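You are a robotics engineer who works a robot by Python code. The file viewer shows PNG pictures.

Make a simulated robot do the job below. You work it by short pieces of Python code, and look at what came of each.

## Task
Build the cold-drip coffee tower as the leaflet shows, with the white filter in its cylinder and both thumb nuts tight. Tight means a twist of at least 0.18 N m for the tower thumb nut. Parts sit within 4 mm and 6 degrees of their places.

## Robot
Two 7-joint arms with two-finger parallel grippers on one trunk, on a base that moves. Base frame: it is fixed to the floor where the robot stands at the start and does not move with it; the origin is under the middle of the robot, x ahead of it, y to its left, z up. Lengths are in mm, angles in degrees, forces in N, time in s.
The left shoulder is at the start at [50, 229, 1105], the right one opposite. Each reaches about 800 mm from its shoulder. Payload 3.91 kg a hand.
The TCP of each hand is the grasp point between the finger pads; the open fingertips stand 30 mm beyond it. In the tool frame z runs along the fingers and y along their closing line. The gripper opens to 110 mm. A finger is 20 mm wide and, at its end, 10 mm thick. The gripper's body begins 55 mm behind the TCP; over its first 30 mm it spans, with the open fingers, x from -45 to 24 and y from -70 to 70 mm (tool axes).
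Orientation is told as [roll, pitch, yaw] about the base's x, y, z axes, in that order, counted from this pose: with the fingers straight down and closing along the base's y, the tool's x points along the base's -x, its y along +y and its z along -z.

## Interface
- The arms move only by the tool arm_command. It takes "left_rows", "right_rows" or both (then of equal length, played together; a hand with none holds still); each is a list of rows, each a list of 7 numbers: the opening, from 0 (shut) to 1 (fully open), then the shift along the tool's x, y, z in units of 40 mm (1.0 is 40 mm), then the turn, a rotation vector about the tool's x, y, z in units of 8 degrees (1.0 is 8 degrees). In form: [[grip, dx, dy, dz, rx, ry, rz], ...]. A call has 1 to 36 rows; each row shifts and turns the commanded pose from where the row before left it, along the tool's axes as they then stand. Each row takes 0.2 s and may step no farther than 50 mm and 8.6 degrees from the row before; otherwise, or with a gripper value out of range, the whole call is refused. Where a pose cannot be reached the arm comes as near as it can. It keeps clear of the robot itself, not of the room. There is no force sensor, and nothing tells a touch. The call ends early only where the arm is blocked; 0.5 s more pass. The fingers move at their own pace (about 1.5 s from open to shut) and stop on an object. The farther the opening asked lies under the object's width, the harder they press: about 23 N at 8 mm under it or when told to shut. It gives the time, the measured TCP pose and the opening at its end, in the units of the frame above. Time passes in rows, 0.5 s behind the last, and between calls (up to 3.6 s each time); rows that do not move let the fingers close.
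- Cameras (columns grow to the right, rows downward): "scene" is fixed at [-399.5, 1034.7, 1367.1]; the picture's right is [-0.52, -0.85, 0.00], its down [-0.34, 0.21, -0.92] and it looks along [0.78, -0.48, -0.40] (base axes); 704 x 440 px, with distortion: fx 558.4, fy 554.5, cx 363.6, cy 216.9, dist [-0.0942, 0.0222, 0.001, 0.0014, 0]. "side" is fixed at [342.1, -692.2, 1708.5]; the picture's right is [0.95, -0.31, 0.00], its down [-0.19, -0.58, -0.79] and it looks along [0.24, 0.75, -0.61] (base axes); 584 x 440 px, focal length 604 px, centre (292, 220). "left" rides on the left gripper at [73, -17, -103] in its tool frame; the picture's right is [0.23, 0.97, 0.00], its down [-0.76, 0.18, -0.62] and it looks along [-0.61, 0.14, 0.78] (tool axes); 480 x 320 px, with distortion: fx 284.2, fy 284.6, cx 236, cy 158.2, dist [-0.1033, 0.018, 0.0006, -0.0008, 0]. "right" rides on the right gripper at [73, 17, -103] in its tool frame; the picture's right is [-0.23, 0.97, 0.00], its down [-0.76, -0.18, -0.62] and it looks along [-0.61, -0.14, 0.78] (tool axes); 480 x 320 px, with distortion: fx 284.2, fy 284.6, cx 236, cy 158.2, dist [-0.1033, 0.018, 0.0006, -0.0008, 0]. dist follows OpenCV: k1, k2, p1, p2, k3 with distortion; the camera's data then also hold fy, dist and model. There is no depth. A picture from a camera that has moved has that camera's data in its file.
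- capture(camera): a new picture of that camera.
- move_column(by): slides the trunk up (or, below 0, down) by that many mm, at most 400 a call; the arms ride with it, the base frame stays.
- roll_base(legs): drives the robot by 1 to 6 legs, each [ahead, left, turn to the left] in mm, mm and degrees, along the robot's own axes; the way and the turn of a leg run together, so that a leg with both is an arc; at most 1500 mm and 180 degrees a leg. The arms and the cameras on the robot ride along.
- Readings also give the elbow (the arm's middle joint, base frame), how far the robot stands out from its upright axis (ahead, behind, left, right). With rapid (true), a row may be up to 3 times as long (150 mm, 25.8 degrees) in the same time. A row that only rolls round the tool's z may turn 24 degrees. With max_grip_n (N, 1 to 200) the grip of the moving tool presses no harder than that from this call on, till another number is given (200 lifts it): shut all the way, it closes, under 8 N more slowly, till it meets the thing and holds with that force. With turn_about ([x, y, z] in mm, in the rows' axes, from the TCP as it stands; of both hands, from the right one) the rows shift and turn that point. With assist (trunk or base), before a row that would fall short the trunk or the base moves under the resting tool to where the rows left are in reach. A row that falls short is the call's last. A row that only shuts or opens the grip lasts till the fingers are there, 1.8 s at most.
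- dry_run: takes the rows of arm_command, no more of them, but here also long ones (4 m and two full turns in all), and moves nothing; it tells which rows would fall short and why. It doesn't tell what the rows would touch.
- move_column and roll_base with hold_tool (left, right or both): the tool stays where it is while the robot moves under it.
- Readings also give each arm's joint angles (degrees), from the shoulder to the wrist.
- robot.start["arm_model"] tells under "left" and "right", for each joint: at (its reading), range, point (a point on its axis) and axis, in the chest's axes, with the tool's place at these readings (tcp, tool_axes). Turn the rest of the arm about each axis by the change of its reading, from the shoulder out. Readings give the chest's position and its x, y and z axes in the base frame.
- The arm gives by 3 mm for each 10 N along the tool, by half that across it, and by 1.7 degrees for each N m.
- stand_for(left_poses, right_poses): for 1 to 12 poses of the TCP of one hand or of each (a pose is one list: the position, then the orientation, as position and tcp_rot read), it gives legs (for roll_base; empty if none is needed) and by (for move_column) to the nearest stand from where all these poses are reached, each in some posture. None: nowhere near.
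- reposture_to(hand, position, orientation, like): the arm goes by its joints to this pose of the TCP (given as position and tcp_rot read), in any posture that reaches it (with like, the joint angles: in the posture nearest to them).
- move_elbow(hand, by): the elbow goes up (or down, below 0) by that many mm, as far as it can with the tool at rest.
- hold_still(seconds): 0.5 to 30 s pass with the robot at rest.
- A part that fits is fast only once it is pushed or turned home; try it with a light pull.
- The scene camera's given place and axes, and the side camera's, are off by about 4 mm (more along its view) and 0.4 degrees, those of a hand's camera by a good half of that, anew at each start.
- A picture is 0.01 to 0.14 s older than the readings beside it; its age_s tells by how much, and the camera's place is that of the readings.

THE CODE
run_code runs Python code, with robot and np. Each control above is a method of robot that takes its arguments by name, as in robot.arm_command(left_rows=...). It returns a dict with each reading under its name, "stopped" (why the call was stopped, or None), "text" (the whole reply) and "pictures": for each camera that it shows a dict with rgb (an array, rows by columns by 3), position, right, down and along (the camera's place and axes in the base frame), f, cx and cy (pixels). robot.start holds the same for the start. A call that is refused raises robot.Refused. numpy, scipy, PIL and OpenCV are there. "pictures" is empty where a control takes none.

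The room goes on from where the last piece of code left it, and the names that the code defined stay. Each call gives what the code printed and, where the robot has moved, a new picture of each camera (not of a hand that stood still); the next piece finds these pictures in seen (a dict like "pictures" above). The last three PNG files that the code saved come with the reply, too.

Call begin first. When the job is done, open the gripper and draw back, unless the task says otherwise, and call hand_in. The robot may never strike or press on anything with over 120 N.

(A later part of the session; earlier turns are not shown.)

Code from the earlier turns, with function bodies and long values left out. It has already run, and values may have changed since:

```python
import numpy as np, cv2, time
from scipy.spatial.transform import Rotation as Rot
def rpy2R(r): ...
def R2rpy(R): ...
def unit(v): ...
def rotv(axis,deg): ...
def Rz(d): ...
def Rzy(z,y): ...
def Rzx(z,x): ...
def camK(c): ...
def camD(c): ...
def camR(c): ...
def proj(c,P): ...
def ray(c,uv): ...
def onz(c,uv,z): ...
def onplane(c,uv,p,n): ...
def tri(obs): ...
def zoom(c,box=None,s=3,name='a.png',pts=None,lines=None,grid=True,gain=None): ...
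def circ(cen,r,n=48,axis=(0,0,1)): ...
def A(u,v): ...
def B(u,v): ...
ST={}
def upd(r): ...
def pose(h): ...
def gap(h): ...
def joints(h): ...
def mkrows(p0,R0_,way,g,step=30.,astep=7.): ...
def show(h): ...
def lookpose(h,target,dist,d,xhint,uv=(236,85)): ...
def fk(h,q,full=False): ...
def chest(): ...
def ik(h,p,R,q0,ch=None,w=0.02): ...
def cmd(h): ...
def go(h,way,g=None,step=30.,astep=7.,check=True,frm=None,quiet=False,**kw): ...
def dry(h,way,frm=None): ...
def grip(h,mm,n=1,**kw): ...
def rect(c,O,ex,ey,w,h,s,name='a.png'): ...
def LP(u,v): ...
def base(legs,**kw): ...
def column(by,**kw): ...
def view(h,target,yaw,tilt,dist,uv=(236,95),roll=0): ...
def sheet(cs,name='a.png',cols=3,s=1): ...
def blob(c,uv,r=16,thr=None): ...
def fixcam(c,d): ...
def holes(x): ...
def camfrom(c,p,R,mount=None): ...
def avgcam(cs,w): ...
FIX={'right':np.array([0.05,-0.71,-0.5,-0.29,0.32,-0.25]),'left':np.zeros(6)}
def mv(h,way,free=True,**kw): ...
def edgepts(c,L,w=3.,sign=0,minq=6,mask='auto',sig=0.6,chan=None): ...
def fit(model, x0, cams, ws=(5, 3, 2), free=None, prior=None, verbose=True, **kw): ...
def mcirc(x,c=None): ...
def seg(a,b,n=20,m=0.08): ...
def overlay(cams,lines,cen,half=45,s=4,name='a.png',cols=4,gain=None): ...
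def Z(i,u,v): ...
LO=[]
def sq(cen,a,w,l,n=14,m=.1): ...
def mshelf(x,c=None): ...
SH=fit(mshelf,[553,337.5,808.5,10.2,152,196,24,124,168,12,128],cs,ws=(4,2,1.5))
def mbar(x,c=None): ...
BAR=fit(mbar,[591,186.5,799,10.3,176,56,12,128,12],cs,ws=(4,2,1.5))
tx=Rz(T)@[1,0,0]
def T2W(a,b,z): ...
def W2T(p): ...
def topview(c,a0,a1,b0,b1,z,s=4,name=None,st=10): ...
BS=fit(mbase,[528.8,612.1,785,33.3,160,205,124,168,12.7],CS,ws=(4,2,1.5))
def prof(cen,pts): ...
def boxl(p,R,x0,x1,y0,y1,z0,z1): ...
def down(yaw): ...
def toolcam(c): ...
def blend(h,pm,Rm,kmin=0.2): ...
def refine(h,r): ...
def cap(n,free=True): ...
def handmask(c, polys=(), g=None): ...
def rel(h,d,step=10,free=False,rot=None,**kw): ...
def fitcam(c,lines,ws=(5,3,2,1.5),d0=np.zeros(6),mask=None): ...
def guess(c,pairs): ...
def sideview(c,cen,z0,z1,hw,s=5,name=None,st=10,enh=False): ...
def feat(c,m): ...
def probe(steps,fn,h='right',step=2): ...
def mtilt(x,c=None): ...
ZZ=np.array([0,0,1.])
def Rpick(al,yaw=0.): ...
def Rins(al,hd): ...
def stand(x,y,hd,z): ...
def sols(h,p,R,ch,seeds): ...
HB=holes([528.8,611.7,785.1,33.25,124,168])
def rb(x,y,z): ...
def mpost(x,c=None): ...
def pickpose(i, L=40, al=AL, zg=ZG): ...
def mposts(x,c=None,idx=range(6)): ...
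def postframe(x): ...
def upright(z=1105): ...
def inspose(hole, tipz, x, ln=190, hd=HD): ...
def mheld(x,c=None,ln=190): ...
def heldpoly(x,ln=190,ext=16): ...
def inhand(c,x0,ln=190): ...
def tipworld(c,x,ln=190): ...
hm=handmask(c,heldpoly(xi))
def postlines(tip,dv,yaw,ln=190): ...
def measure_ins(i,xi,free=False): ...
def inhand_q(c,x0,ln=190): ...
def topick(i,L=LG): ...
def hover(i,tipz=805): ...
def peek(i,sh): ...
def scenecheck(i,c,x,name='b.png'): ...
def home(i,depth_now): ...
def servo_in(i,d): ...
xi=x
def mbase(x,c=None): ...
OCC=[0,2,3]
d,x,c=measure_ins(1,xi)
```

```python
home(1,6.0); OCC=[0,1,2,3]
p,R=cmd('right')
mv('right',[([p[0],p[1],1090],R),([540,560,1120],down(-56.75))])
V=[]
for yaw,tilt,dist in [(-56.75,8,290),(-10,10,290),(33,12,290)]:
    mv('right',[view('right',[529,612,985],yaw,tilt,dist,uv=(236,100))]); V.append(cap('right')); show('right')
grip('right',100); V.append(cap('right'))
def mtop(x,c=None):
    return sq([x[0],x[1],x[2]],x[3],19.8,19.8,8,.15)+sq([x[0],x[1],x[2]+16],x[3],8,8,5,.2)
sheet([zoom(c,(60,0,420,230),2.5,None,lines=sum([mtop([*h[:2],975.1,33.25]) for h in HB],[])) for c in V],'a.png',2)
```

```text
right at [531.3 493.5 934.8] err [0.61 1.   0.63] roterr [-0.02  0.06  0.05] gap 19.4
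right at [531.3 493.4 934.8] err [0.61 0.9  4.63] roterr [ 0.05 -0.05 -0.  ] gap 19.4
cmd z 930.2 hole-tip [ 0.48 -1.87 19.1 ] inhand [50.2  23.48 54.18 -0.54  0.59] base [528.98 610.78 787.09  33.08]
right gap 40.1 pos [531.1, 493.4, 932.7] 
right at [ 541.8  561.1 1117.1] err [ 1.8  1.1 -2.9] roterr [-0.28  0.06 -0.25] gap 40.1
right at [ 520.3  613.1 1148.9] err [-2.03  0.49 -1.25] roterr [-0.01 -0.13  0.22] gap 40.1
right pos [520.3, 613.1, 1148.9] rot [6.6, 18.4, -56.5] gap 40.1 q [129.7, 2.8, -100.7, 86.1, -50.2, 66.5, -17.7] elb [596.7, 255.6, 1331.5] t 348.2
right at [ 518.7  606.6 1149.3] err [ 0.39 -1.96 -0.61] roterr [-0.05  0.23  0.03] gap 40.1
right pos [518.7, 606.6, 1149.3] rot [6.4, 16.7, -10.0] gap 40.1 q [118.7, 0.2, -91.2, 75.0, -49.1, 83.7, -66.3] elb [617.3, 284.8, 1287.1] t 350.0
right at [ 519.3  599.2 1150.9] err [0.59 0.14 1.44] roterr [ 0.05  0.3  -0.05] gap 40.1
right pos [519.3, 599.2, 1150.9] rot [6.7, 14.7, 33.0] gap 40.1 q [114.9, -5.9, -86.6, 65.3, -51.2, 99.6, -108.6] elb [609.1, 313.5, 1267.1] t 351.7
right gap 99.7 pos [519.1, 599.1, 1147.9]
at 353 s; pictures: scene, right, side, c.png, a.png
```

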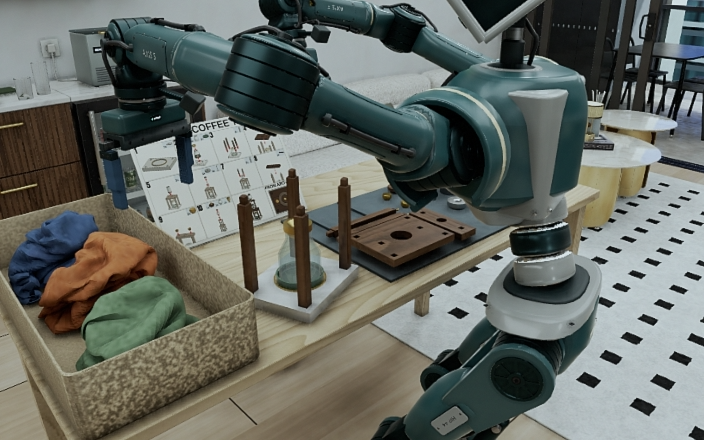

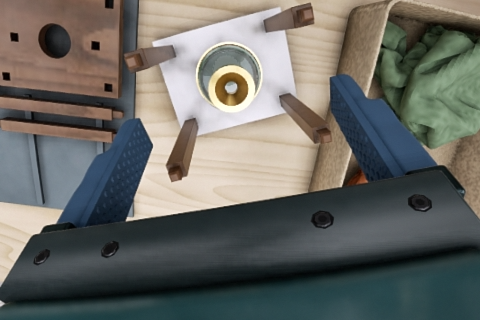

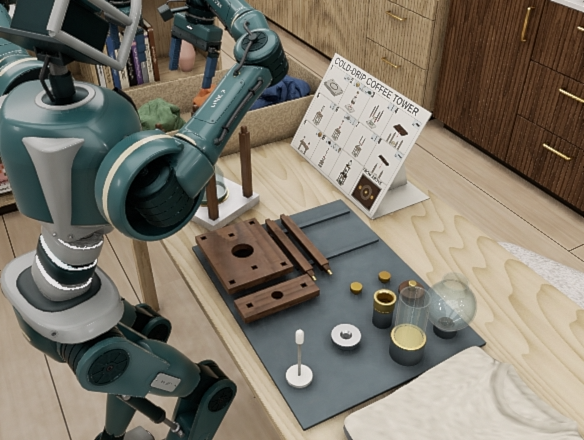

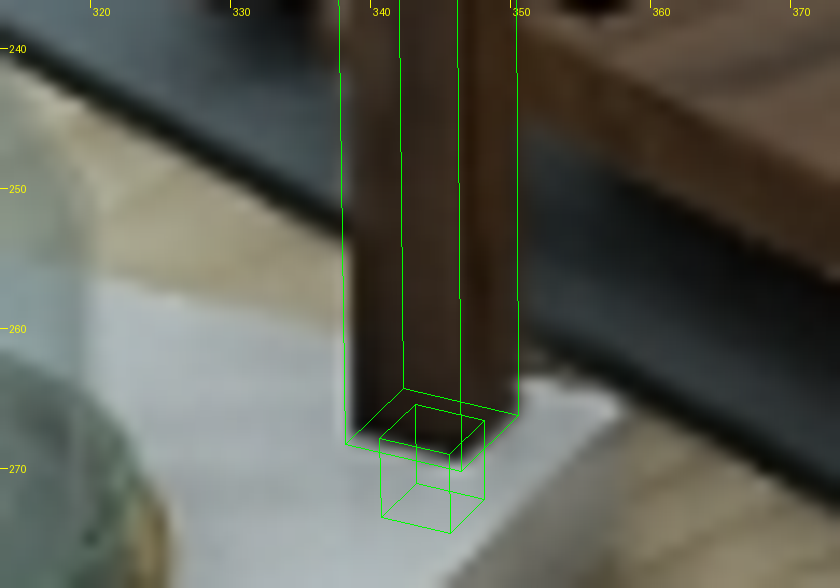

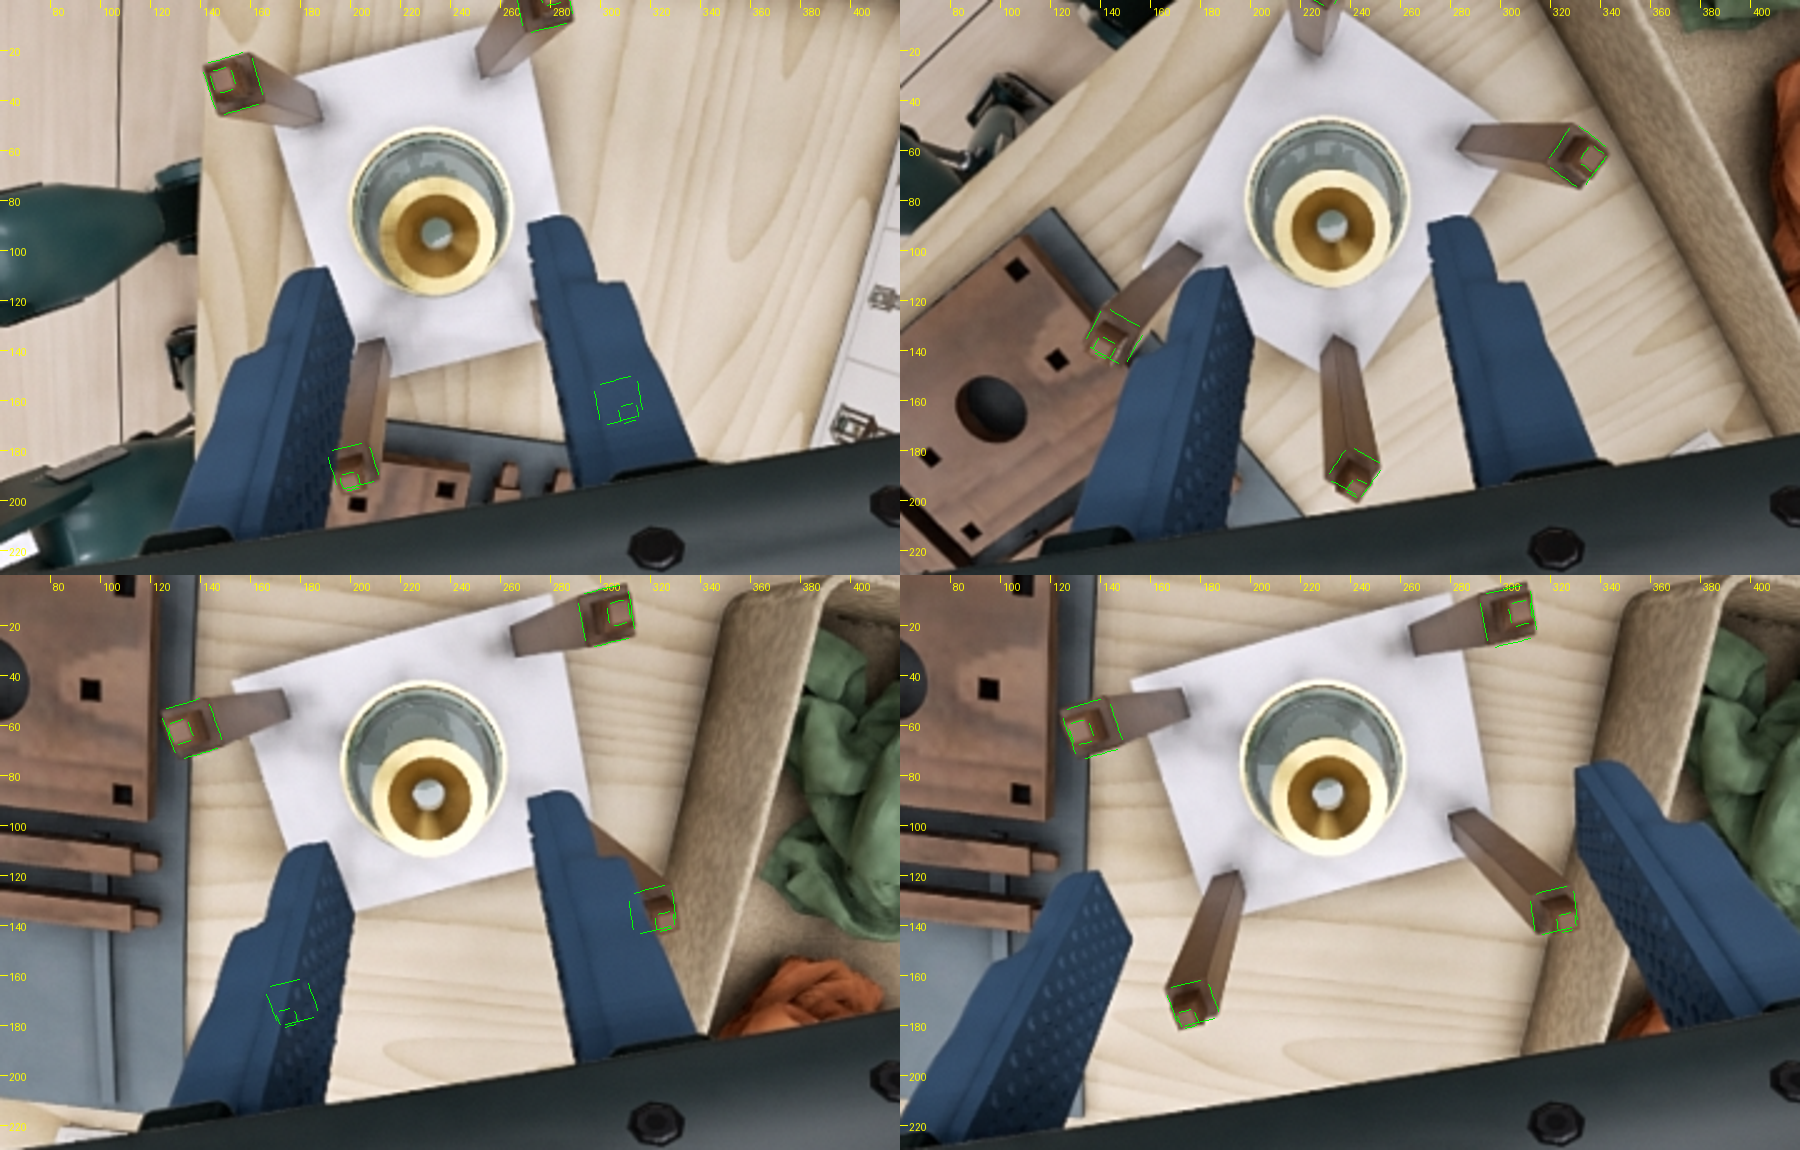

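```python
mv('right',[([560,450,1130],down(-20)),([560,340,1060],down(-60))])
V=[]
for yaw,tilt,dist in [(-79.6,8,300),(-10,12,290)]:
    mv('right',[view('right',SH[:3],yaw,tilt,dist,uv=(236,100))]); V.append(cap('right'))
hm=handmask(V[0])
SH=fit(mshelf,SH,V,ws=(3,2,1.5),mask=hm)
th=[(onplane(LO[1],(40+u/4,v/4),T2W(W2T(SH[:3])[0]-78,0,0),tx)) for u,v in[(657,250),(680,353),(1200,160),(1200,256)]]; print(th)
th=[(onplane(LO[1],(40+u/4,v/4),T2W(W2T(BAR[:3])[0]-88,0,0),tx)) for u,v in[(462,227),(483,330)]]; print(th)
sheet([zoom(c,(60,0,420,230),2.5,None,lines=mshelf(SH)) for c in V],'a.png',2)
```

```text
right at [ 560.3  340.5 1060.1] err [0.3 0.5 0.1] roterr [ 0.27 -0.07 -0.1 ] gap 99.7
Traceback (most recent call last):
  File "code64", line 5, in <module>
    mv('right',[view('right',SH[:3],yaw,tilt,dist,uv=(236,100))]); V.append(cap('right'))
    ~~^^^^^^^^^^^^^^^^^^^^^^^^^^^^^^^^^^^^^^^^^^^^^^^^^^^^^^^^^^^
  File "code17", line 16, in mv
    r=go(h,way,**kw)
RuntimeError: DRY right hand would fall short: row 4, 5 (row 4: joint 4 at its end (1 is at the shoulder); short by 4.0 mm and 2.0 degrees; the last pose is in reach with the trunk moved by -100.0 mm; with assist the robot looks for a place from which the rows are in reach)
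at 356 s; pictures: scene, right, side
```

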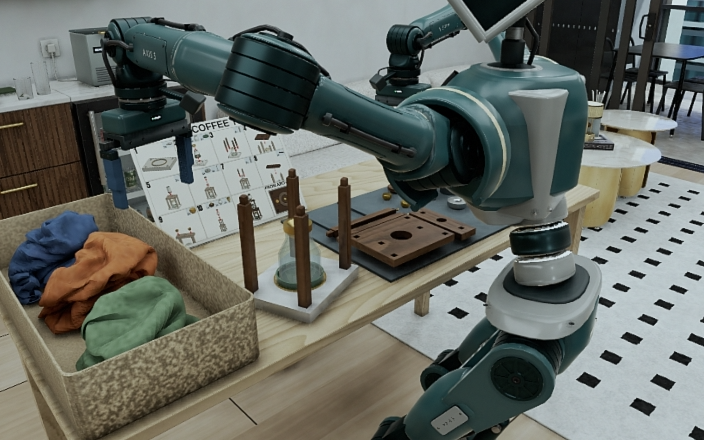

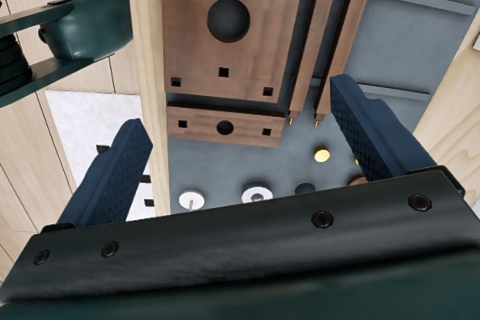

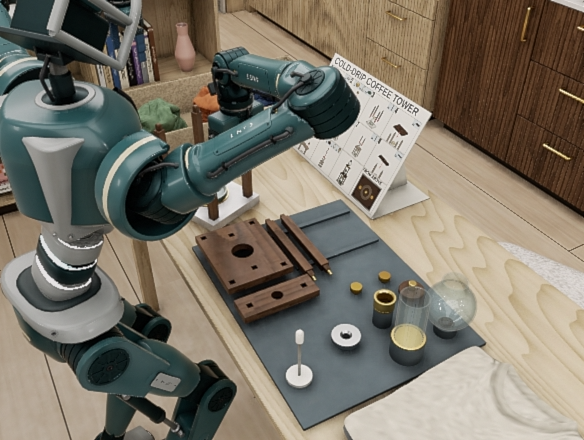

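```python
def goto_stand(x,y,hd):
    x0_,y0_,h0=ST['robot x, y, heading']; d=Rz(-h0)@[x-x0_,y-y0_,0]
    return base([[float(d[0]),float(d[1]),0],[0,0,float(hd-h0)]] if abs(hd-h0)>.5 else [[float(d[0]),float(d[1]),0]])
rel('right',[40,-40,50],30,free=True)
goto_stand(125,390,16); show('right'); show('left')
V=[]
for yaw,tilt,dist in [(-79.6,8,300),(-10,12,290)]:
    mv('right',[view('right',SH[:3],yaw,tilt,dist,uv=(236,100))]); V.append(cap('right'))
hm=handmask(V[0])
SH=fit(mshelf,SH,V,ws=(3,2,1.5),mask=hm)
th=[(onplane(LO[1],(40+u/4,v/4),T2W(W2T(SH[:3])[0]-78,0,0),tx)) for u,v in[(657,250),(680,353),(1200,160),(1200,256)]]; print(th)
th=[(onplane(LO[1],(40+u/4,v/4),T2W(W2T(BAR[:3])[0]-88,0,0),tx)) for u,v in[(462,227),(483,330)]]; print(th)
sheet([zoom(c,(60,0,420,230),2.5,None,lines=mshelf(SH)) for c in V],'a.png',2)
```

```text
right at [ 602.2  300.3 1111. ] err [2.14 0.2  0.98] roterr [ 0.13 -0.11  0.02] gap 99.7
base [127.6, 390.0, 16.3] None
right pos [484.2, 296.5, 1110.4] rot [0.1, 0.3, -70.7] gap 99.7 q [138.7, 52.1, -110.3, 126.2, -55.6, 89.3, -24.7] elb [440.3, -1.8, 1291.9] t 359.9
left pos [398.2, 916.8, 1104.8] rot [0.0, 0.0, 16.2] gap 110.0 q [-18.3, 116.3, 25.7, 96.5, 115.3, -92.2, 17.1] elb [97.2, 904.2, 1275.4] t 359.9
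right at [544.3 340.5 982.5] err [-1.34 -1.94 -0.88] roterr [-0.31  0.13  0.16] gap 99.7
right at [536.8 336.  972.8] err [1.34 0.52 0.02] roterr [-0.31 -0.13  0.27] gap 99.7
fit [553.81 337.39 806.98  10.61 156.43 200.57  25.78 124.52 168.32  12.81 128.49] n 388 med 0.2
[array([494.75, 226.17, 791.41]), array([494.77, 226.04, 808.29]), array([478.71, 314.39, 791.36]), array([479.69, 309.01, 807.77])]
[array([497.95, 198.63, 782.78]), array([497.92, 198.78, 799.61])]
at 364 s; pictures: scene, right, left, side, a.png
```

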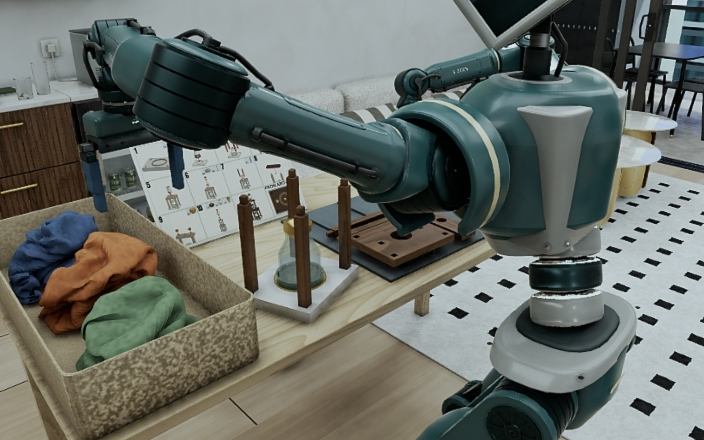

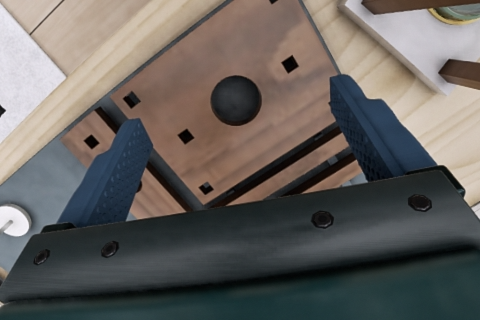

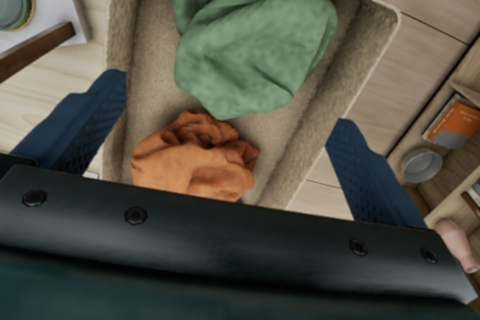

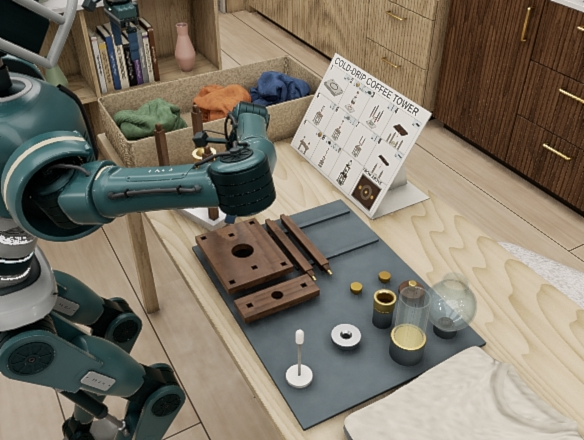

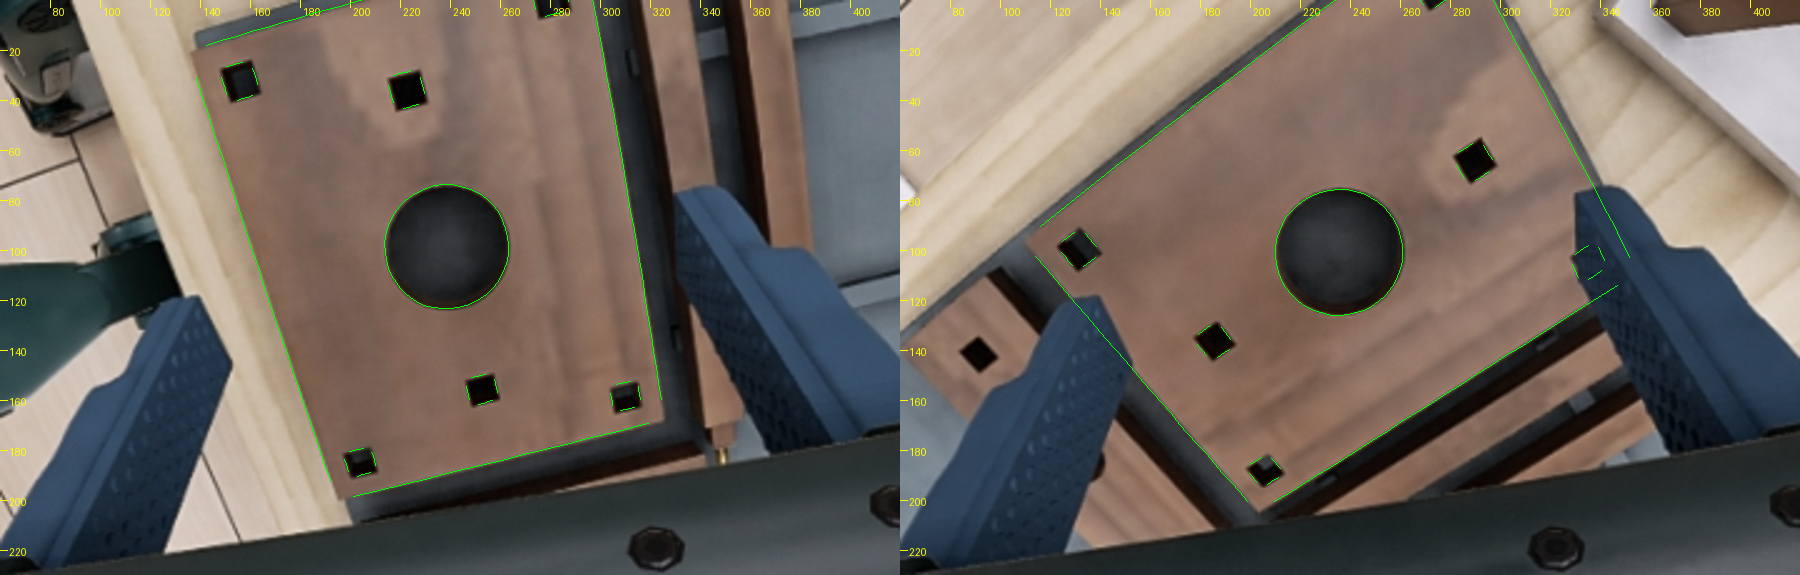

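```python
SHN=np.array([553,337.6,807.8,10.5,156,200,25.6,124,168,12.6,128])
OFFS=50.8
Rg=down(SHN[3]-90); pg=SHN[:3]-Rz(SHN[3])@[OFFS,0,0]; pg[2]=821
Rp=down(33.25-90); pp=np.array([528.8,611.7,991.1+13.2])-Rz(33.25)@[OFFS,0,0]
print(dry('right',[(pg+[0,0,60],Rg),(pg,Rg),(pg+[0,-20,240],Rg),(pp+[0,0,55],Rp),(pp,Rp)]))
grip('right',76)
mv('right',[(pg+[0,0,120],Rg),(pg+[0,0,35],Rg,15)]); show('right')
c=cap('right'); hm=handmask(c)
x=fit(mshelf,SHN,[c],ws=(3,2,1.5),mask=hm,free=[0,1,2,3])
zoom(c,(0,0,480,240),3,'a.png',lines=mshelf(x))
```

```text
every row is in reach
right gap 75.9 pos [536.8, 336.0, 972.8] 
right at [504.4 328.6 856.4] err [1.35 0.26 0.4 ] roterr [ 0.43 -0.12 -0.  ] gap 75.9
right pos [504.4, 328.6, 856.4] rot [0.2, 0.4, -79.5] gap 75.9 q [104.1, 41.0, -127.2, 125.1, -97.6, 60.8, -1.8] elb [522.6, 64.8, 1193.1] t 369.2
fit [553.05 338.23 808.77  10.45 156.   200.    25.6  124.   168.    12.6  128.  ] n 79 med 0.2
at 369 s; pictures: scene, right, side, a.png
```

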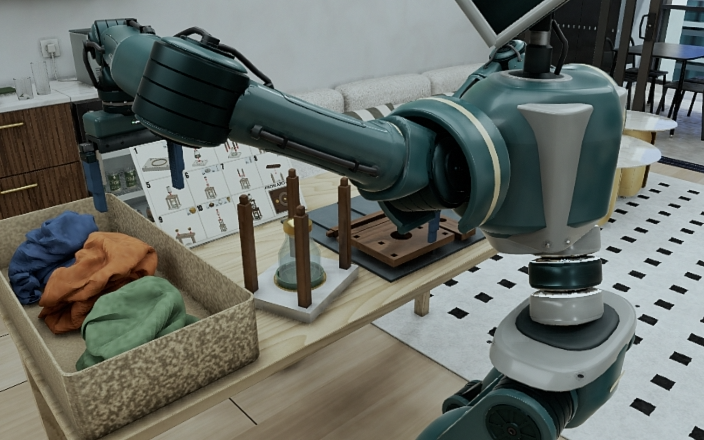

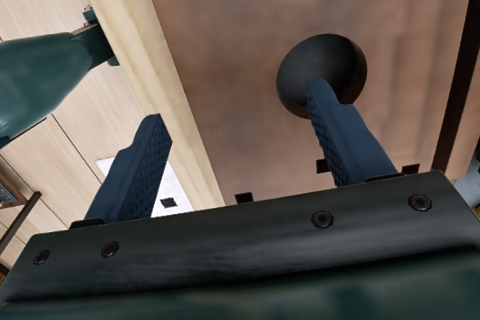

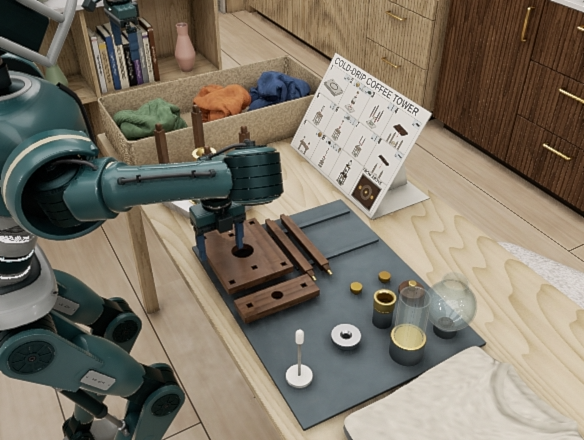

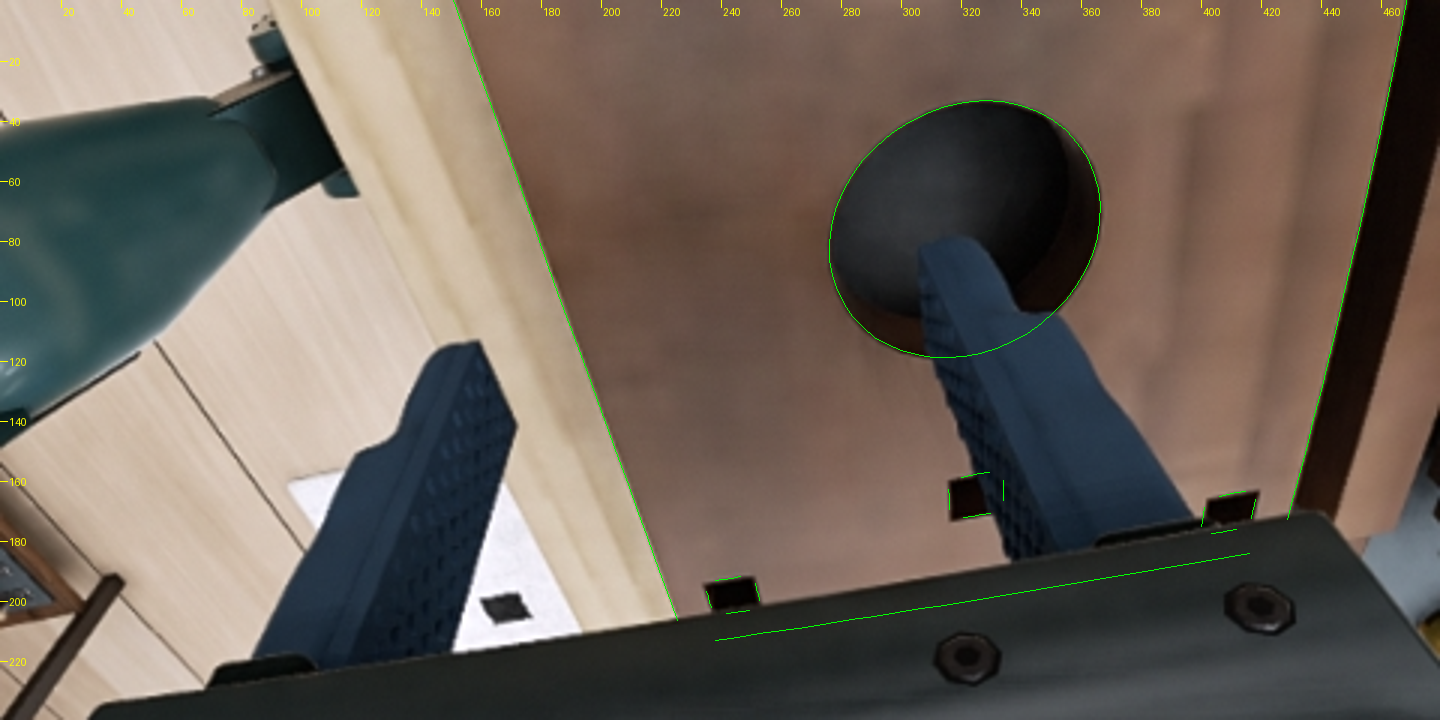

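```python
pg=x[:3]-Rz(x[3])@[OFFS,0,0]; pg[2]=821
mv('right',[(pg,Rg,8)])
grip('right',40,max_grip_n=200); grip('right',40,n=2)
def posed(L,x,Rb=np.eye(3)):
    R=Rot.from_rotvec(np.radians(x[3:6])).as_matrix()@Rb
    return [np.array(x[:3])+np.array(l)@R.T for l in L]
SHL=mshelf(np.r_[0,0,0,0,SHN[4:]]); SHL=[seg([-78,-100,0],[-78,100,0],60,.02),seg([78,-100,0],[78,100,0],60,.02)]+SHL[4:]
RbS=Rg.T@Rz(SHN[3])
def shelf_inhand(c):
    return fit(lambda x,c:posed(SHL,x,RbS),[0,OFFS,13,0,0,0],[toolcam(c)],ws=(4,2,1.5),mask=handmask(c),prior=[3,3,3,2,2,2])
cg=cap('right',False); xs0=shelf_inhand(cg)
mv('right',[(pg+[0,0,12],Rg,4),(pg+[0,0,45],Rg,10)])
c=cap('right'); xs=shelf_inhand(c)
zoom(toolcam(c),(0,0,480,240),3,'a.png',lines=posed(SHL,xs,RbS))
```

```text
right at [504.6 330.3 820. ] err [ 1.51  1.29 -1.  ] roterr [ 0.1   0.02 -0.1 ] gap 75.9
right gap 52.3 pos [503.9, 329.1, 821.2] 
right gap 52.1 pos [503.9, 329.1, 821.2] 
fit [-0.31 51.51 12.43 -0.24 -0.08 -0.12] n 57 med 0.12
right at [502.9 329.7 867. ] err [-0.19  0.69  1.  ] roterr [ 0.12 -0.08 -0.1 ] gap 52.1
fit [-0.35 51.56 12.45 -0.19 -0.11 -0.15] n 57 med 0.15
at 374 s; pictures: scene, right, side, a.png
```

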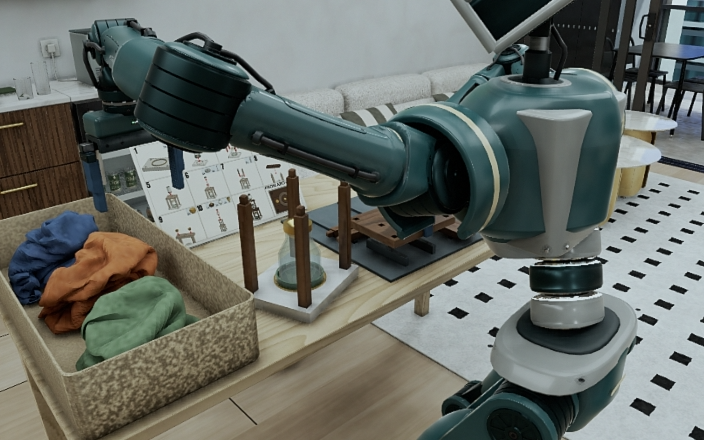

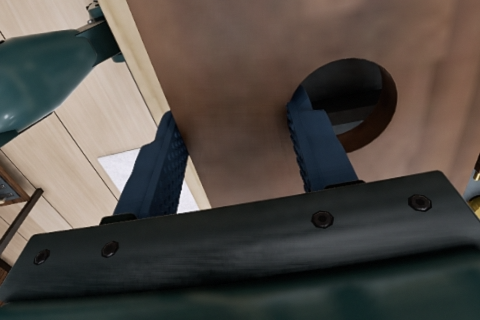

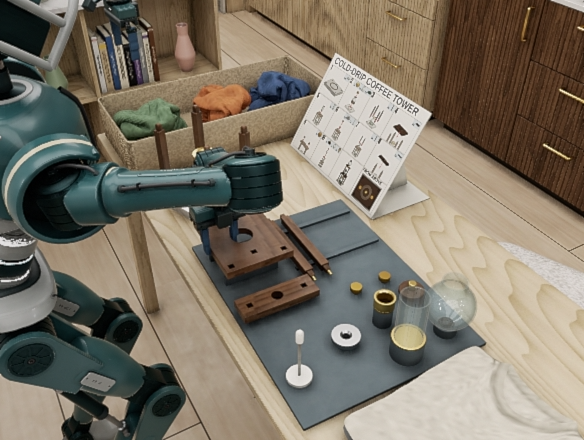

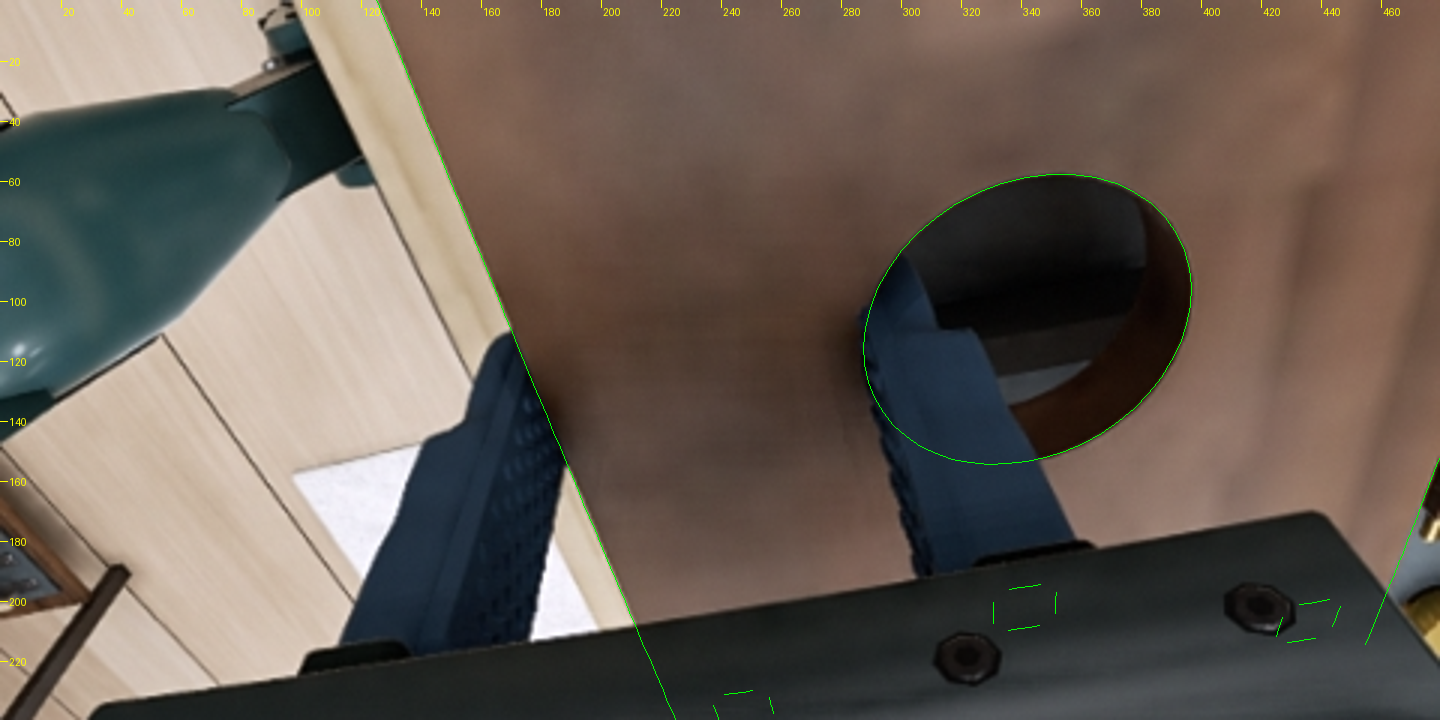

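```python
def objpose(xs,Rb,pos,Robj):
    # TCP pose that puts held object (in-hand xs) at pos, Robj
    Rt=Rot.from_rotvec(np.radians(xs[3:6])).as_matrix()@Rb
    R=Robj@Rt.T; return np.array(pos)-R@xs[:3],R
xs[3:5]*=0.5
CT=np.array([528.8,611.7,0]); YB=33.25
mv('right',[(pg+[0,-15,240],Rg,20)],quiet=True)
p1,R1=objpose(xs,RbS,CT+[0,0,1045],Rz(YB))
p2,R2=objpose(xs,RbS,CT+Rz(YB)@[55,50,0]+[0,0,1020],Rz(YB))
mv('right',[(p1,R1,20),(p2+[0,0,25],R2,20),(p2,R2,10)]); show('right')
c=cap('right'); xs2=shelf_inhand(c)
def mtower(x,c=None):
    L=mbase(np.r_[x[:4],BS[4:]])
    for h in holes([*x[:4],124,168]): L+=mtop([h[0],h[1],x[2]+190,x[3]])
    return L
zoom(c,(0,0,480,240),3,'a.png',lines=mtower([528.8,611.7,785.1,YB]))
```

```text
right at [ 505.   656.5 1034.6] err [0.98 0.69 2.06] roterr [ 0.06  0.17 -0.1 ] gap 52.1
right pos [505.0, 656.5, 1034.6] rot [-0.2, 0.2, -57.0] gap 52.1 q [110.6, -15.7, -101.7, 59.0, -63.9, 86.2, -35.2] elb [475.0, 360.3, 1233.7] t 381.0
fit [-0.33 51.56 12.42 -0.18  0.04 -0.02] n 57 med 0.2
at 381 s; pictures: scene, right, side, a.png
```

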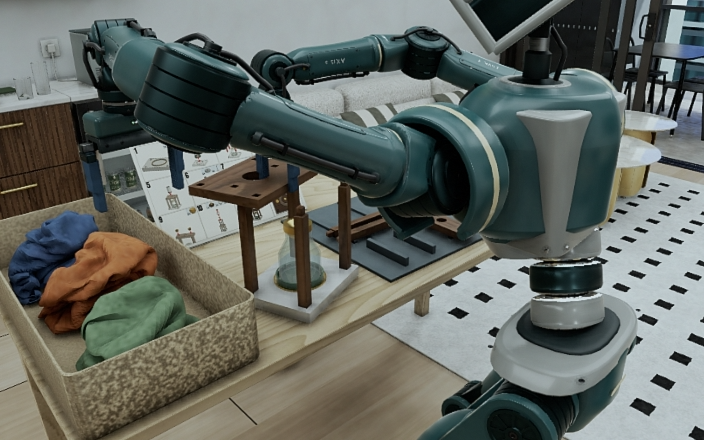

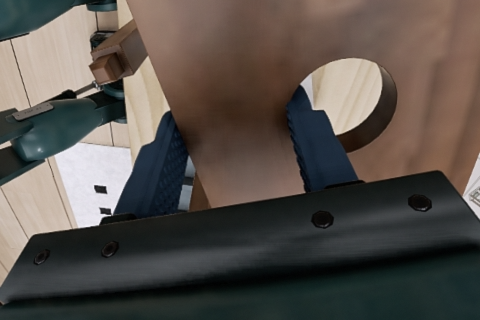

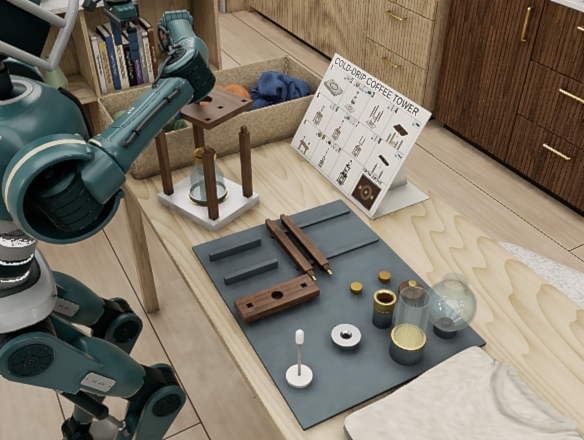

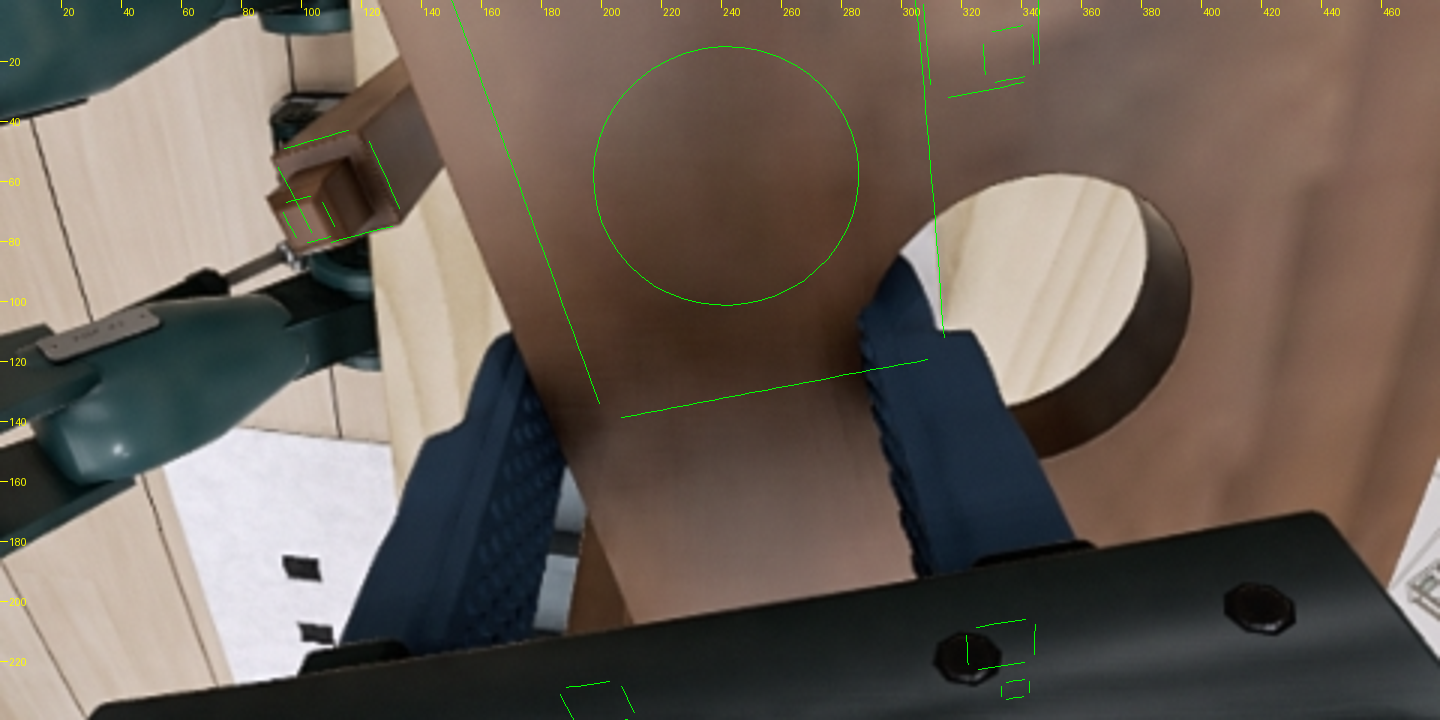

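```python
def shelfworld(c,xs):
    p,R=c['est']; Rt=R@Rot.from_rotvec(np.radians(xs[3:6])).as_matrix()@RbS
    return p+R@xs[:3],Rt
def shmask(c): return handmask(c,[[xs[:3]+RbS@[a,b,z] for a in(-78,78) for b in(-100,50) for z in(0,-16)]])
def peekpost(c,i):
    t=fit(mtop,[*HB[i][:2],975.1,YB],[c],ws=(3,2,1.5),mask=shmask(c),free=[0,1,2],prior=[3,3,.7,1])
    o,Rt=shelfworld(c,xs); hole=o+Rt@(Rz(-YB)@(HB[i]-[528.8,611.7,785.1]))
    want=t[:3]-hole; print('post',t[:3]-HB[i],'hole->post',want,'-> tcp',cmd('right')[0]+want*[1,1,0],'shelf tilt',Rt[:,2]*57.3,'yaw',np.degrees(np.arctan2(Rt[1,0],Rt[0,0])))
    return t,cmd('right')[0]+want*[1,1,0]
t2,w2=peekpost(c,2); im1=zoom(c,(60,20,180,110),7,None,lines=mtop(t2))
p3,_=objpose(xs,RbS,CT+Rz(YB)@[72,-45,0]+[0,0,1020],Rz(YB))
rel('right',p3-p2,12,free=True); c=cap('right'); t1,w1=peekpost(c,1)
u,v=proj(c,t1[:3]); sheet([im1,zoom(c,(u-60,v-45,u+60,v+45),7,None,lines=mtop(t1))],'a.png',2)
print(objpose(xs,RbS,CT+[0,0,1020],Rz(YB))[0])
```

```text
fit [429.98 646.07 975.13  33.25] n 43 med 0.26
post [ -0.91  -1.88 190.03] hole->post [-20.11 -74.02 -46.02] -> tcp [ 484.22  581.82 1033.15] shelf tilt [ 0.09 -0.01 57.3 ] yaw 33.16312179001403
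right at [ 571.2  585.3 1032.5] err [ 0.56 -0.42 -0.65] roterr [ 0.06  0.12 -0.05] gap 52.1
fit [522.89 505.95 975.12  33.25] n 9 med 0.08
post [ -0.11  -1.5  190.02] hole->post [-85.43  -2.38 -45.2 ] -> tcp [ 485.38  582.77 1033.02] shelf tilt [ 0.1  0.  57.3] yaw 33.1265577244663
[ 485.44  583.84 1032.54]
at 383 s; pictures: scene, right, side, a.png
```

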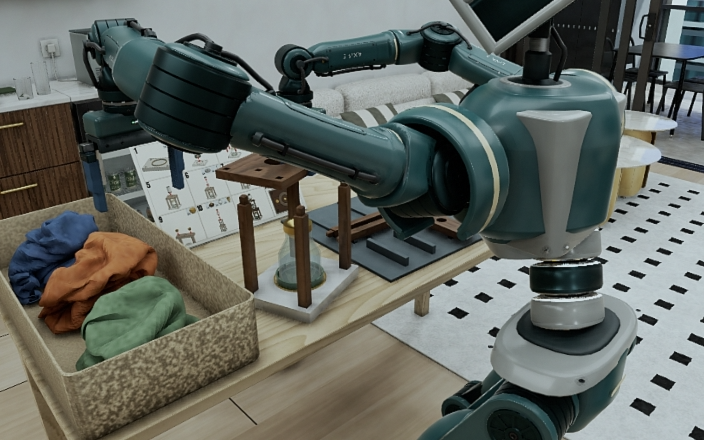

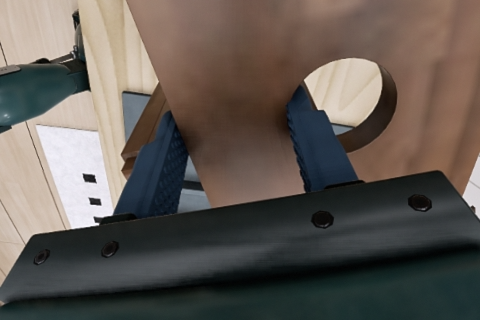

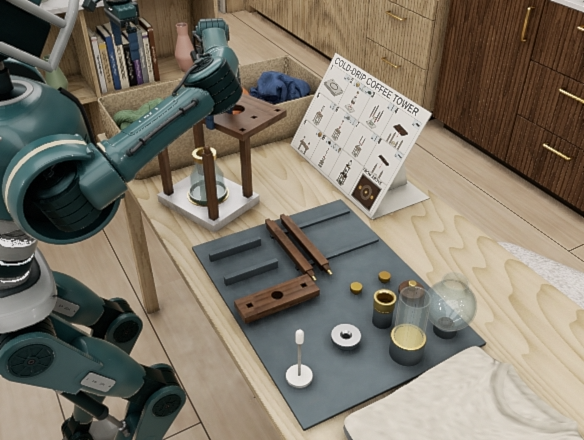

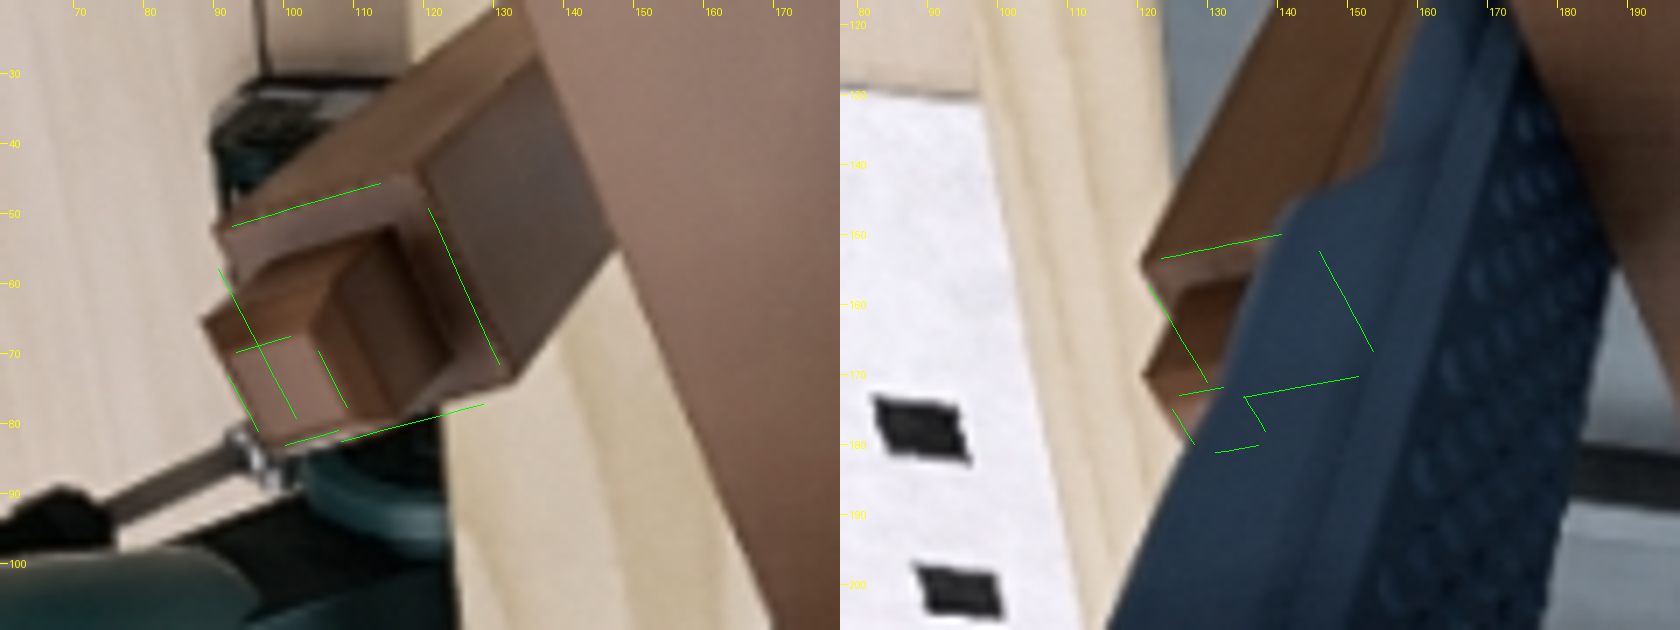

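```python
pc,_=objpose(xs,RbS,CT+[-0.5,-1.2,1020],Rz(YB))
mv('right',[(pc,None,12),(pc-[0,0,9],None,4)])
c=cap('right'); o,Rt=shelfworld(c,xs); print('shelf by hand',o)
s1=fixcam(cap('scene'),FIX['scene']); s2=fixcam(cap('side'),FIX['side'])
def shelfbox(o,yaw):
    C=[np.array(o)+Rz(yaw)@[a,b,0] for a,b in[(78,-100),(-78,-100),(-78,100),(78,100),(78,-100)]]
    return [C,[q-[0,0,16] for q in C]]+[[q,q-[0,0,16]] for q in C[:4]]+mshelf(np.r_[o,yaw,SHN[4:]])[5:]
PL=sum([postlines(h+[0,0,206],ZZ,YB)[:6] for h in HB],[])
def two(L,cen,half=(70,45),s=(7,8)):
    ims=[]
    for cc,ss in zip((s1,s2),s):
        u,v=proj(cc,cen); hh=(int(half[0]*7/ss),int(half[1]*7/ss)); ims.append(zoom(cc,(u-hh[0],v-hh[1],u+hh[0],v+hh[1]),ss,None,lines=L))
    return ims
im=two(shelfbox(o,YB)+PL,CT+[0,0,990],(75,45),(11,14)); 
u,v=proj(s1,CT+[0,0,990]); zoom(s1,(u-75,v-35,u+75,v+45),11,'a.png',lines=shelfbox(o,YB)+PL)
u,v=proj(s2,CT+[0,0,990]); zoom(s2,(u-65,v-40,u+65,v+45),12,'b.png',lines=shelfbox(o,YB)+PL)
```

```text
right at [ 484.3  584.6 1024.8] err [-0.64  1.96  1.26] roterr [-0.02  0.04 -0.  ] gap 52.1
shelf by hand [ 527.84  610.86 1011.3 ]
at 386 s; pictures: scene, right, side, a.png, b.png
```

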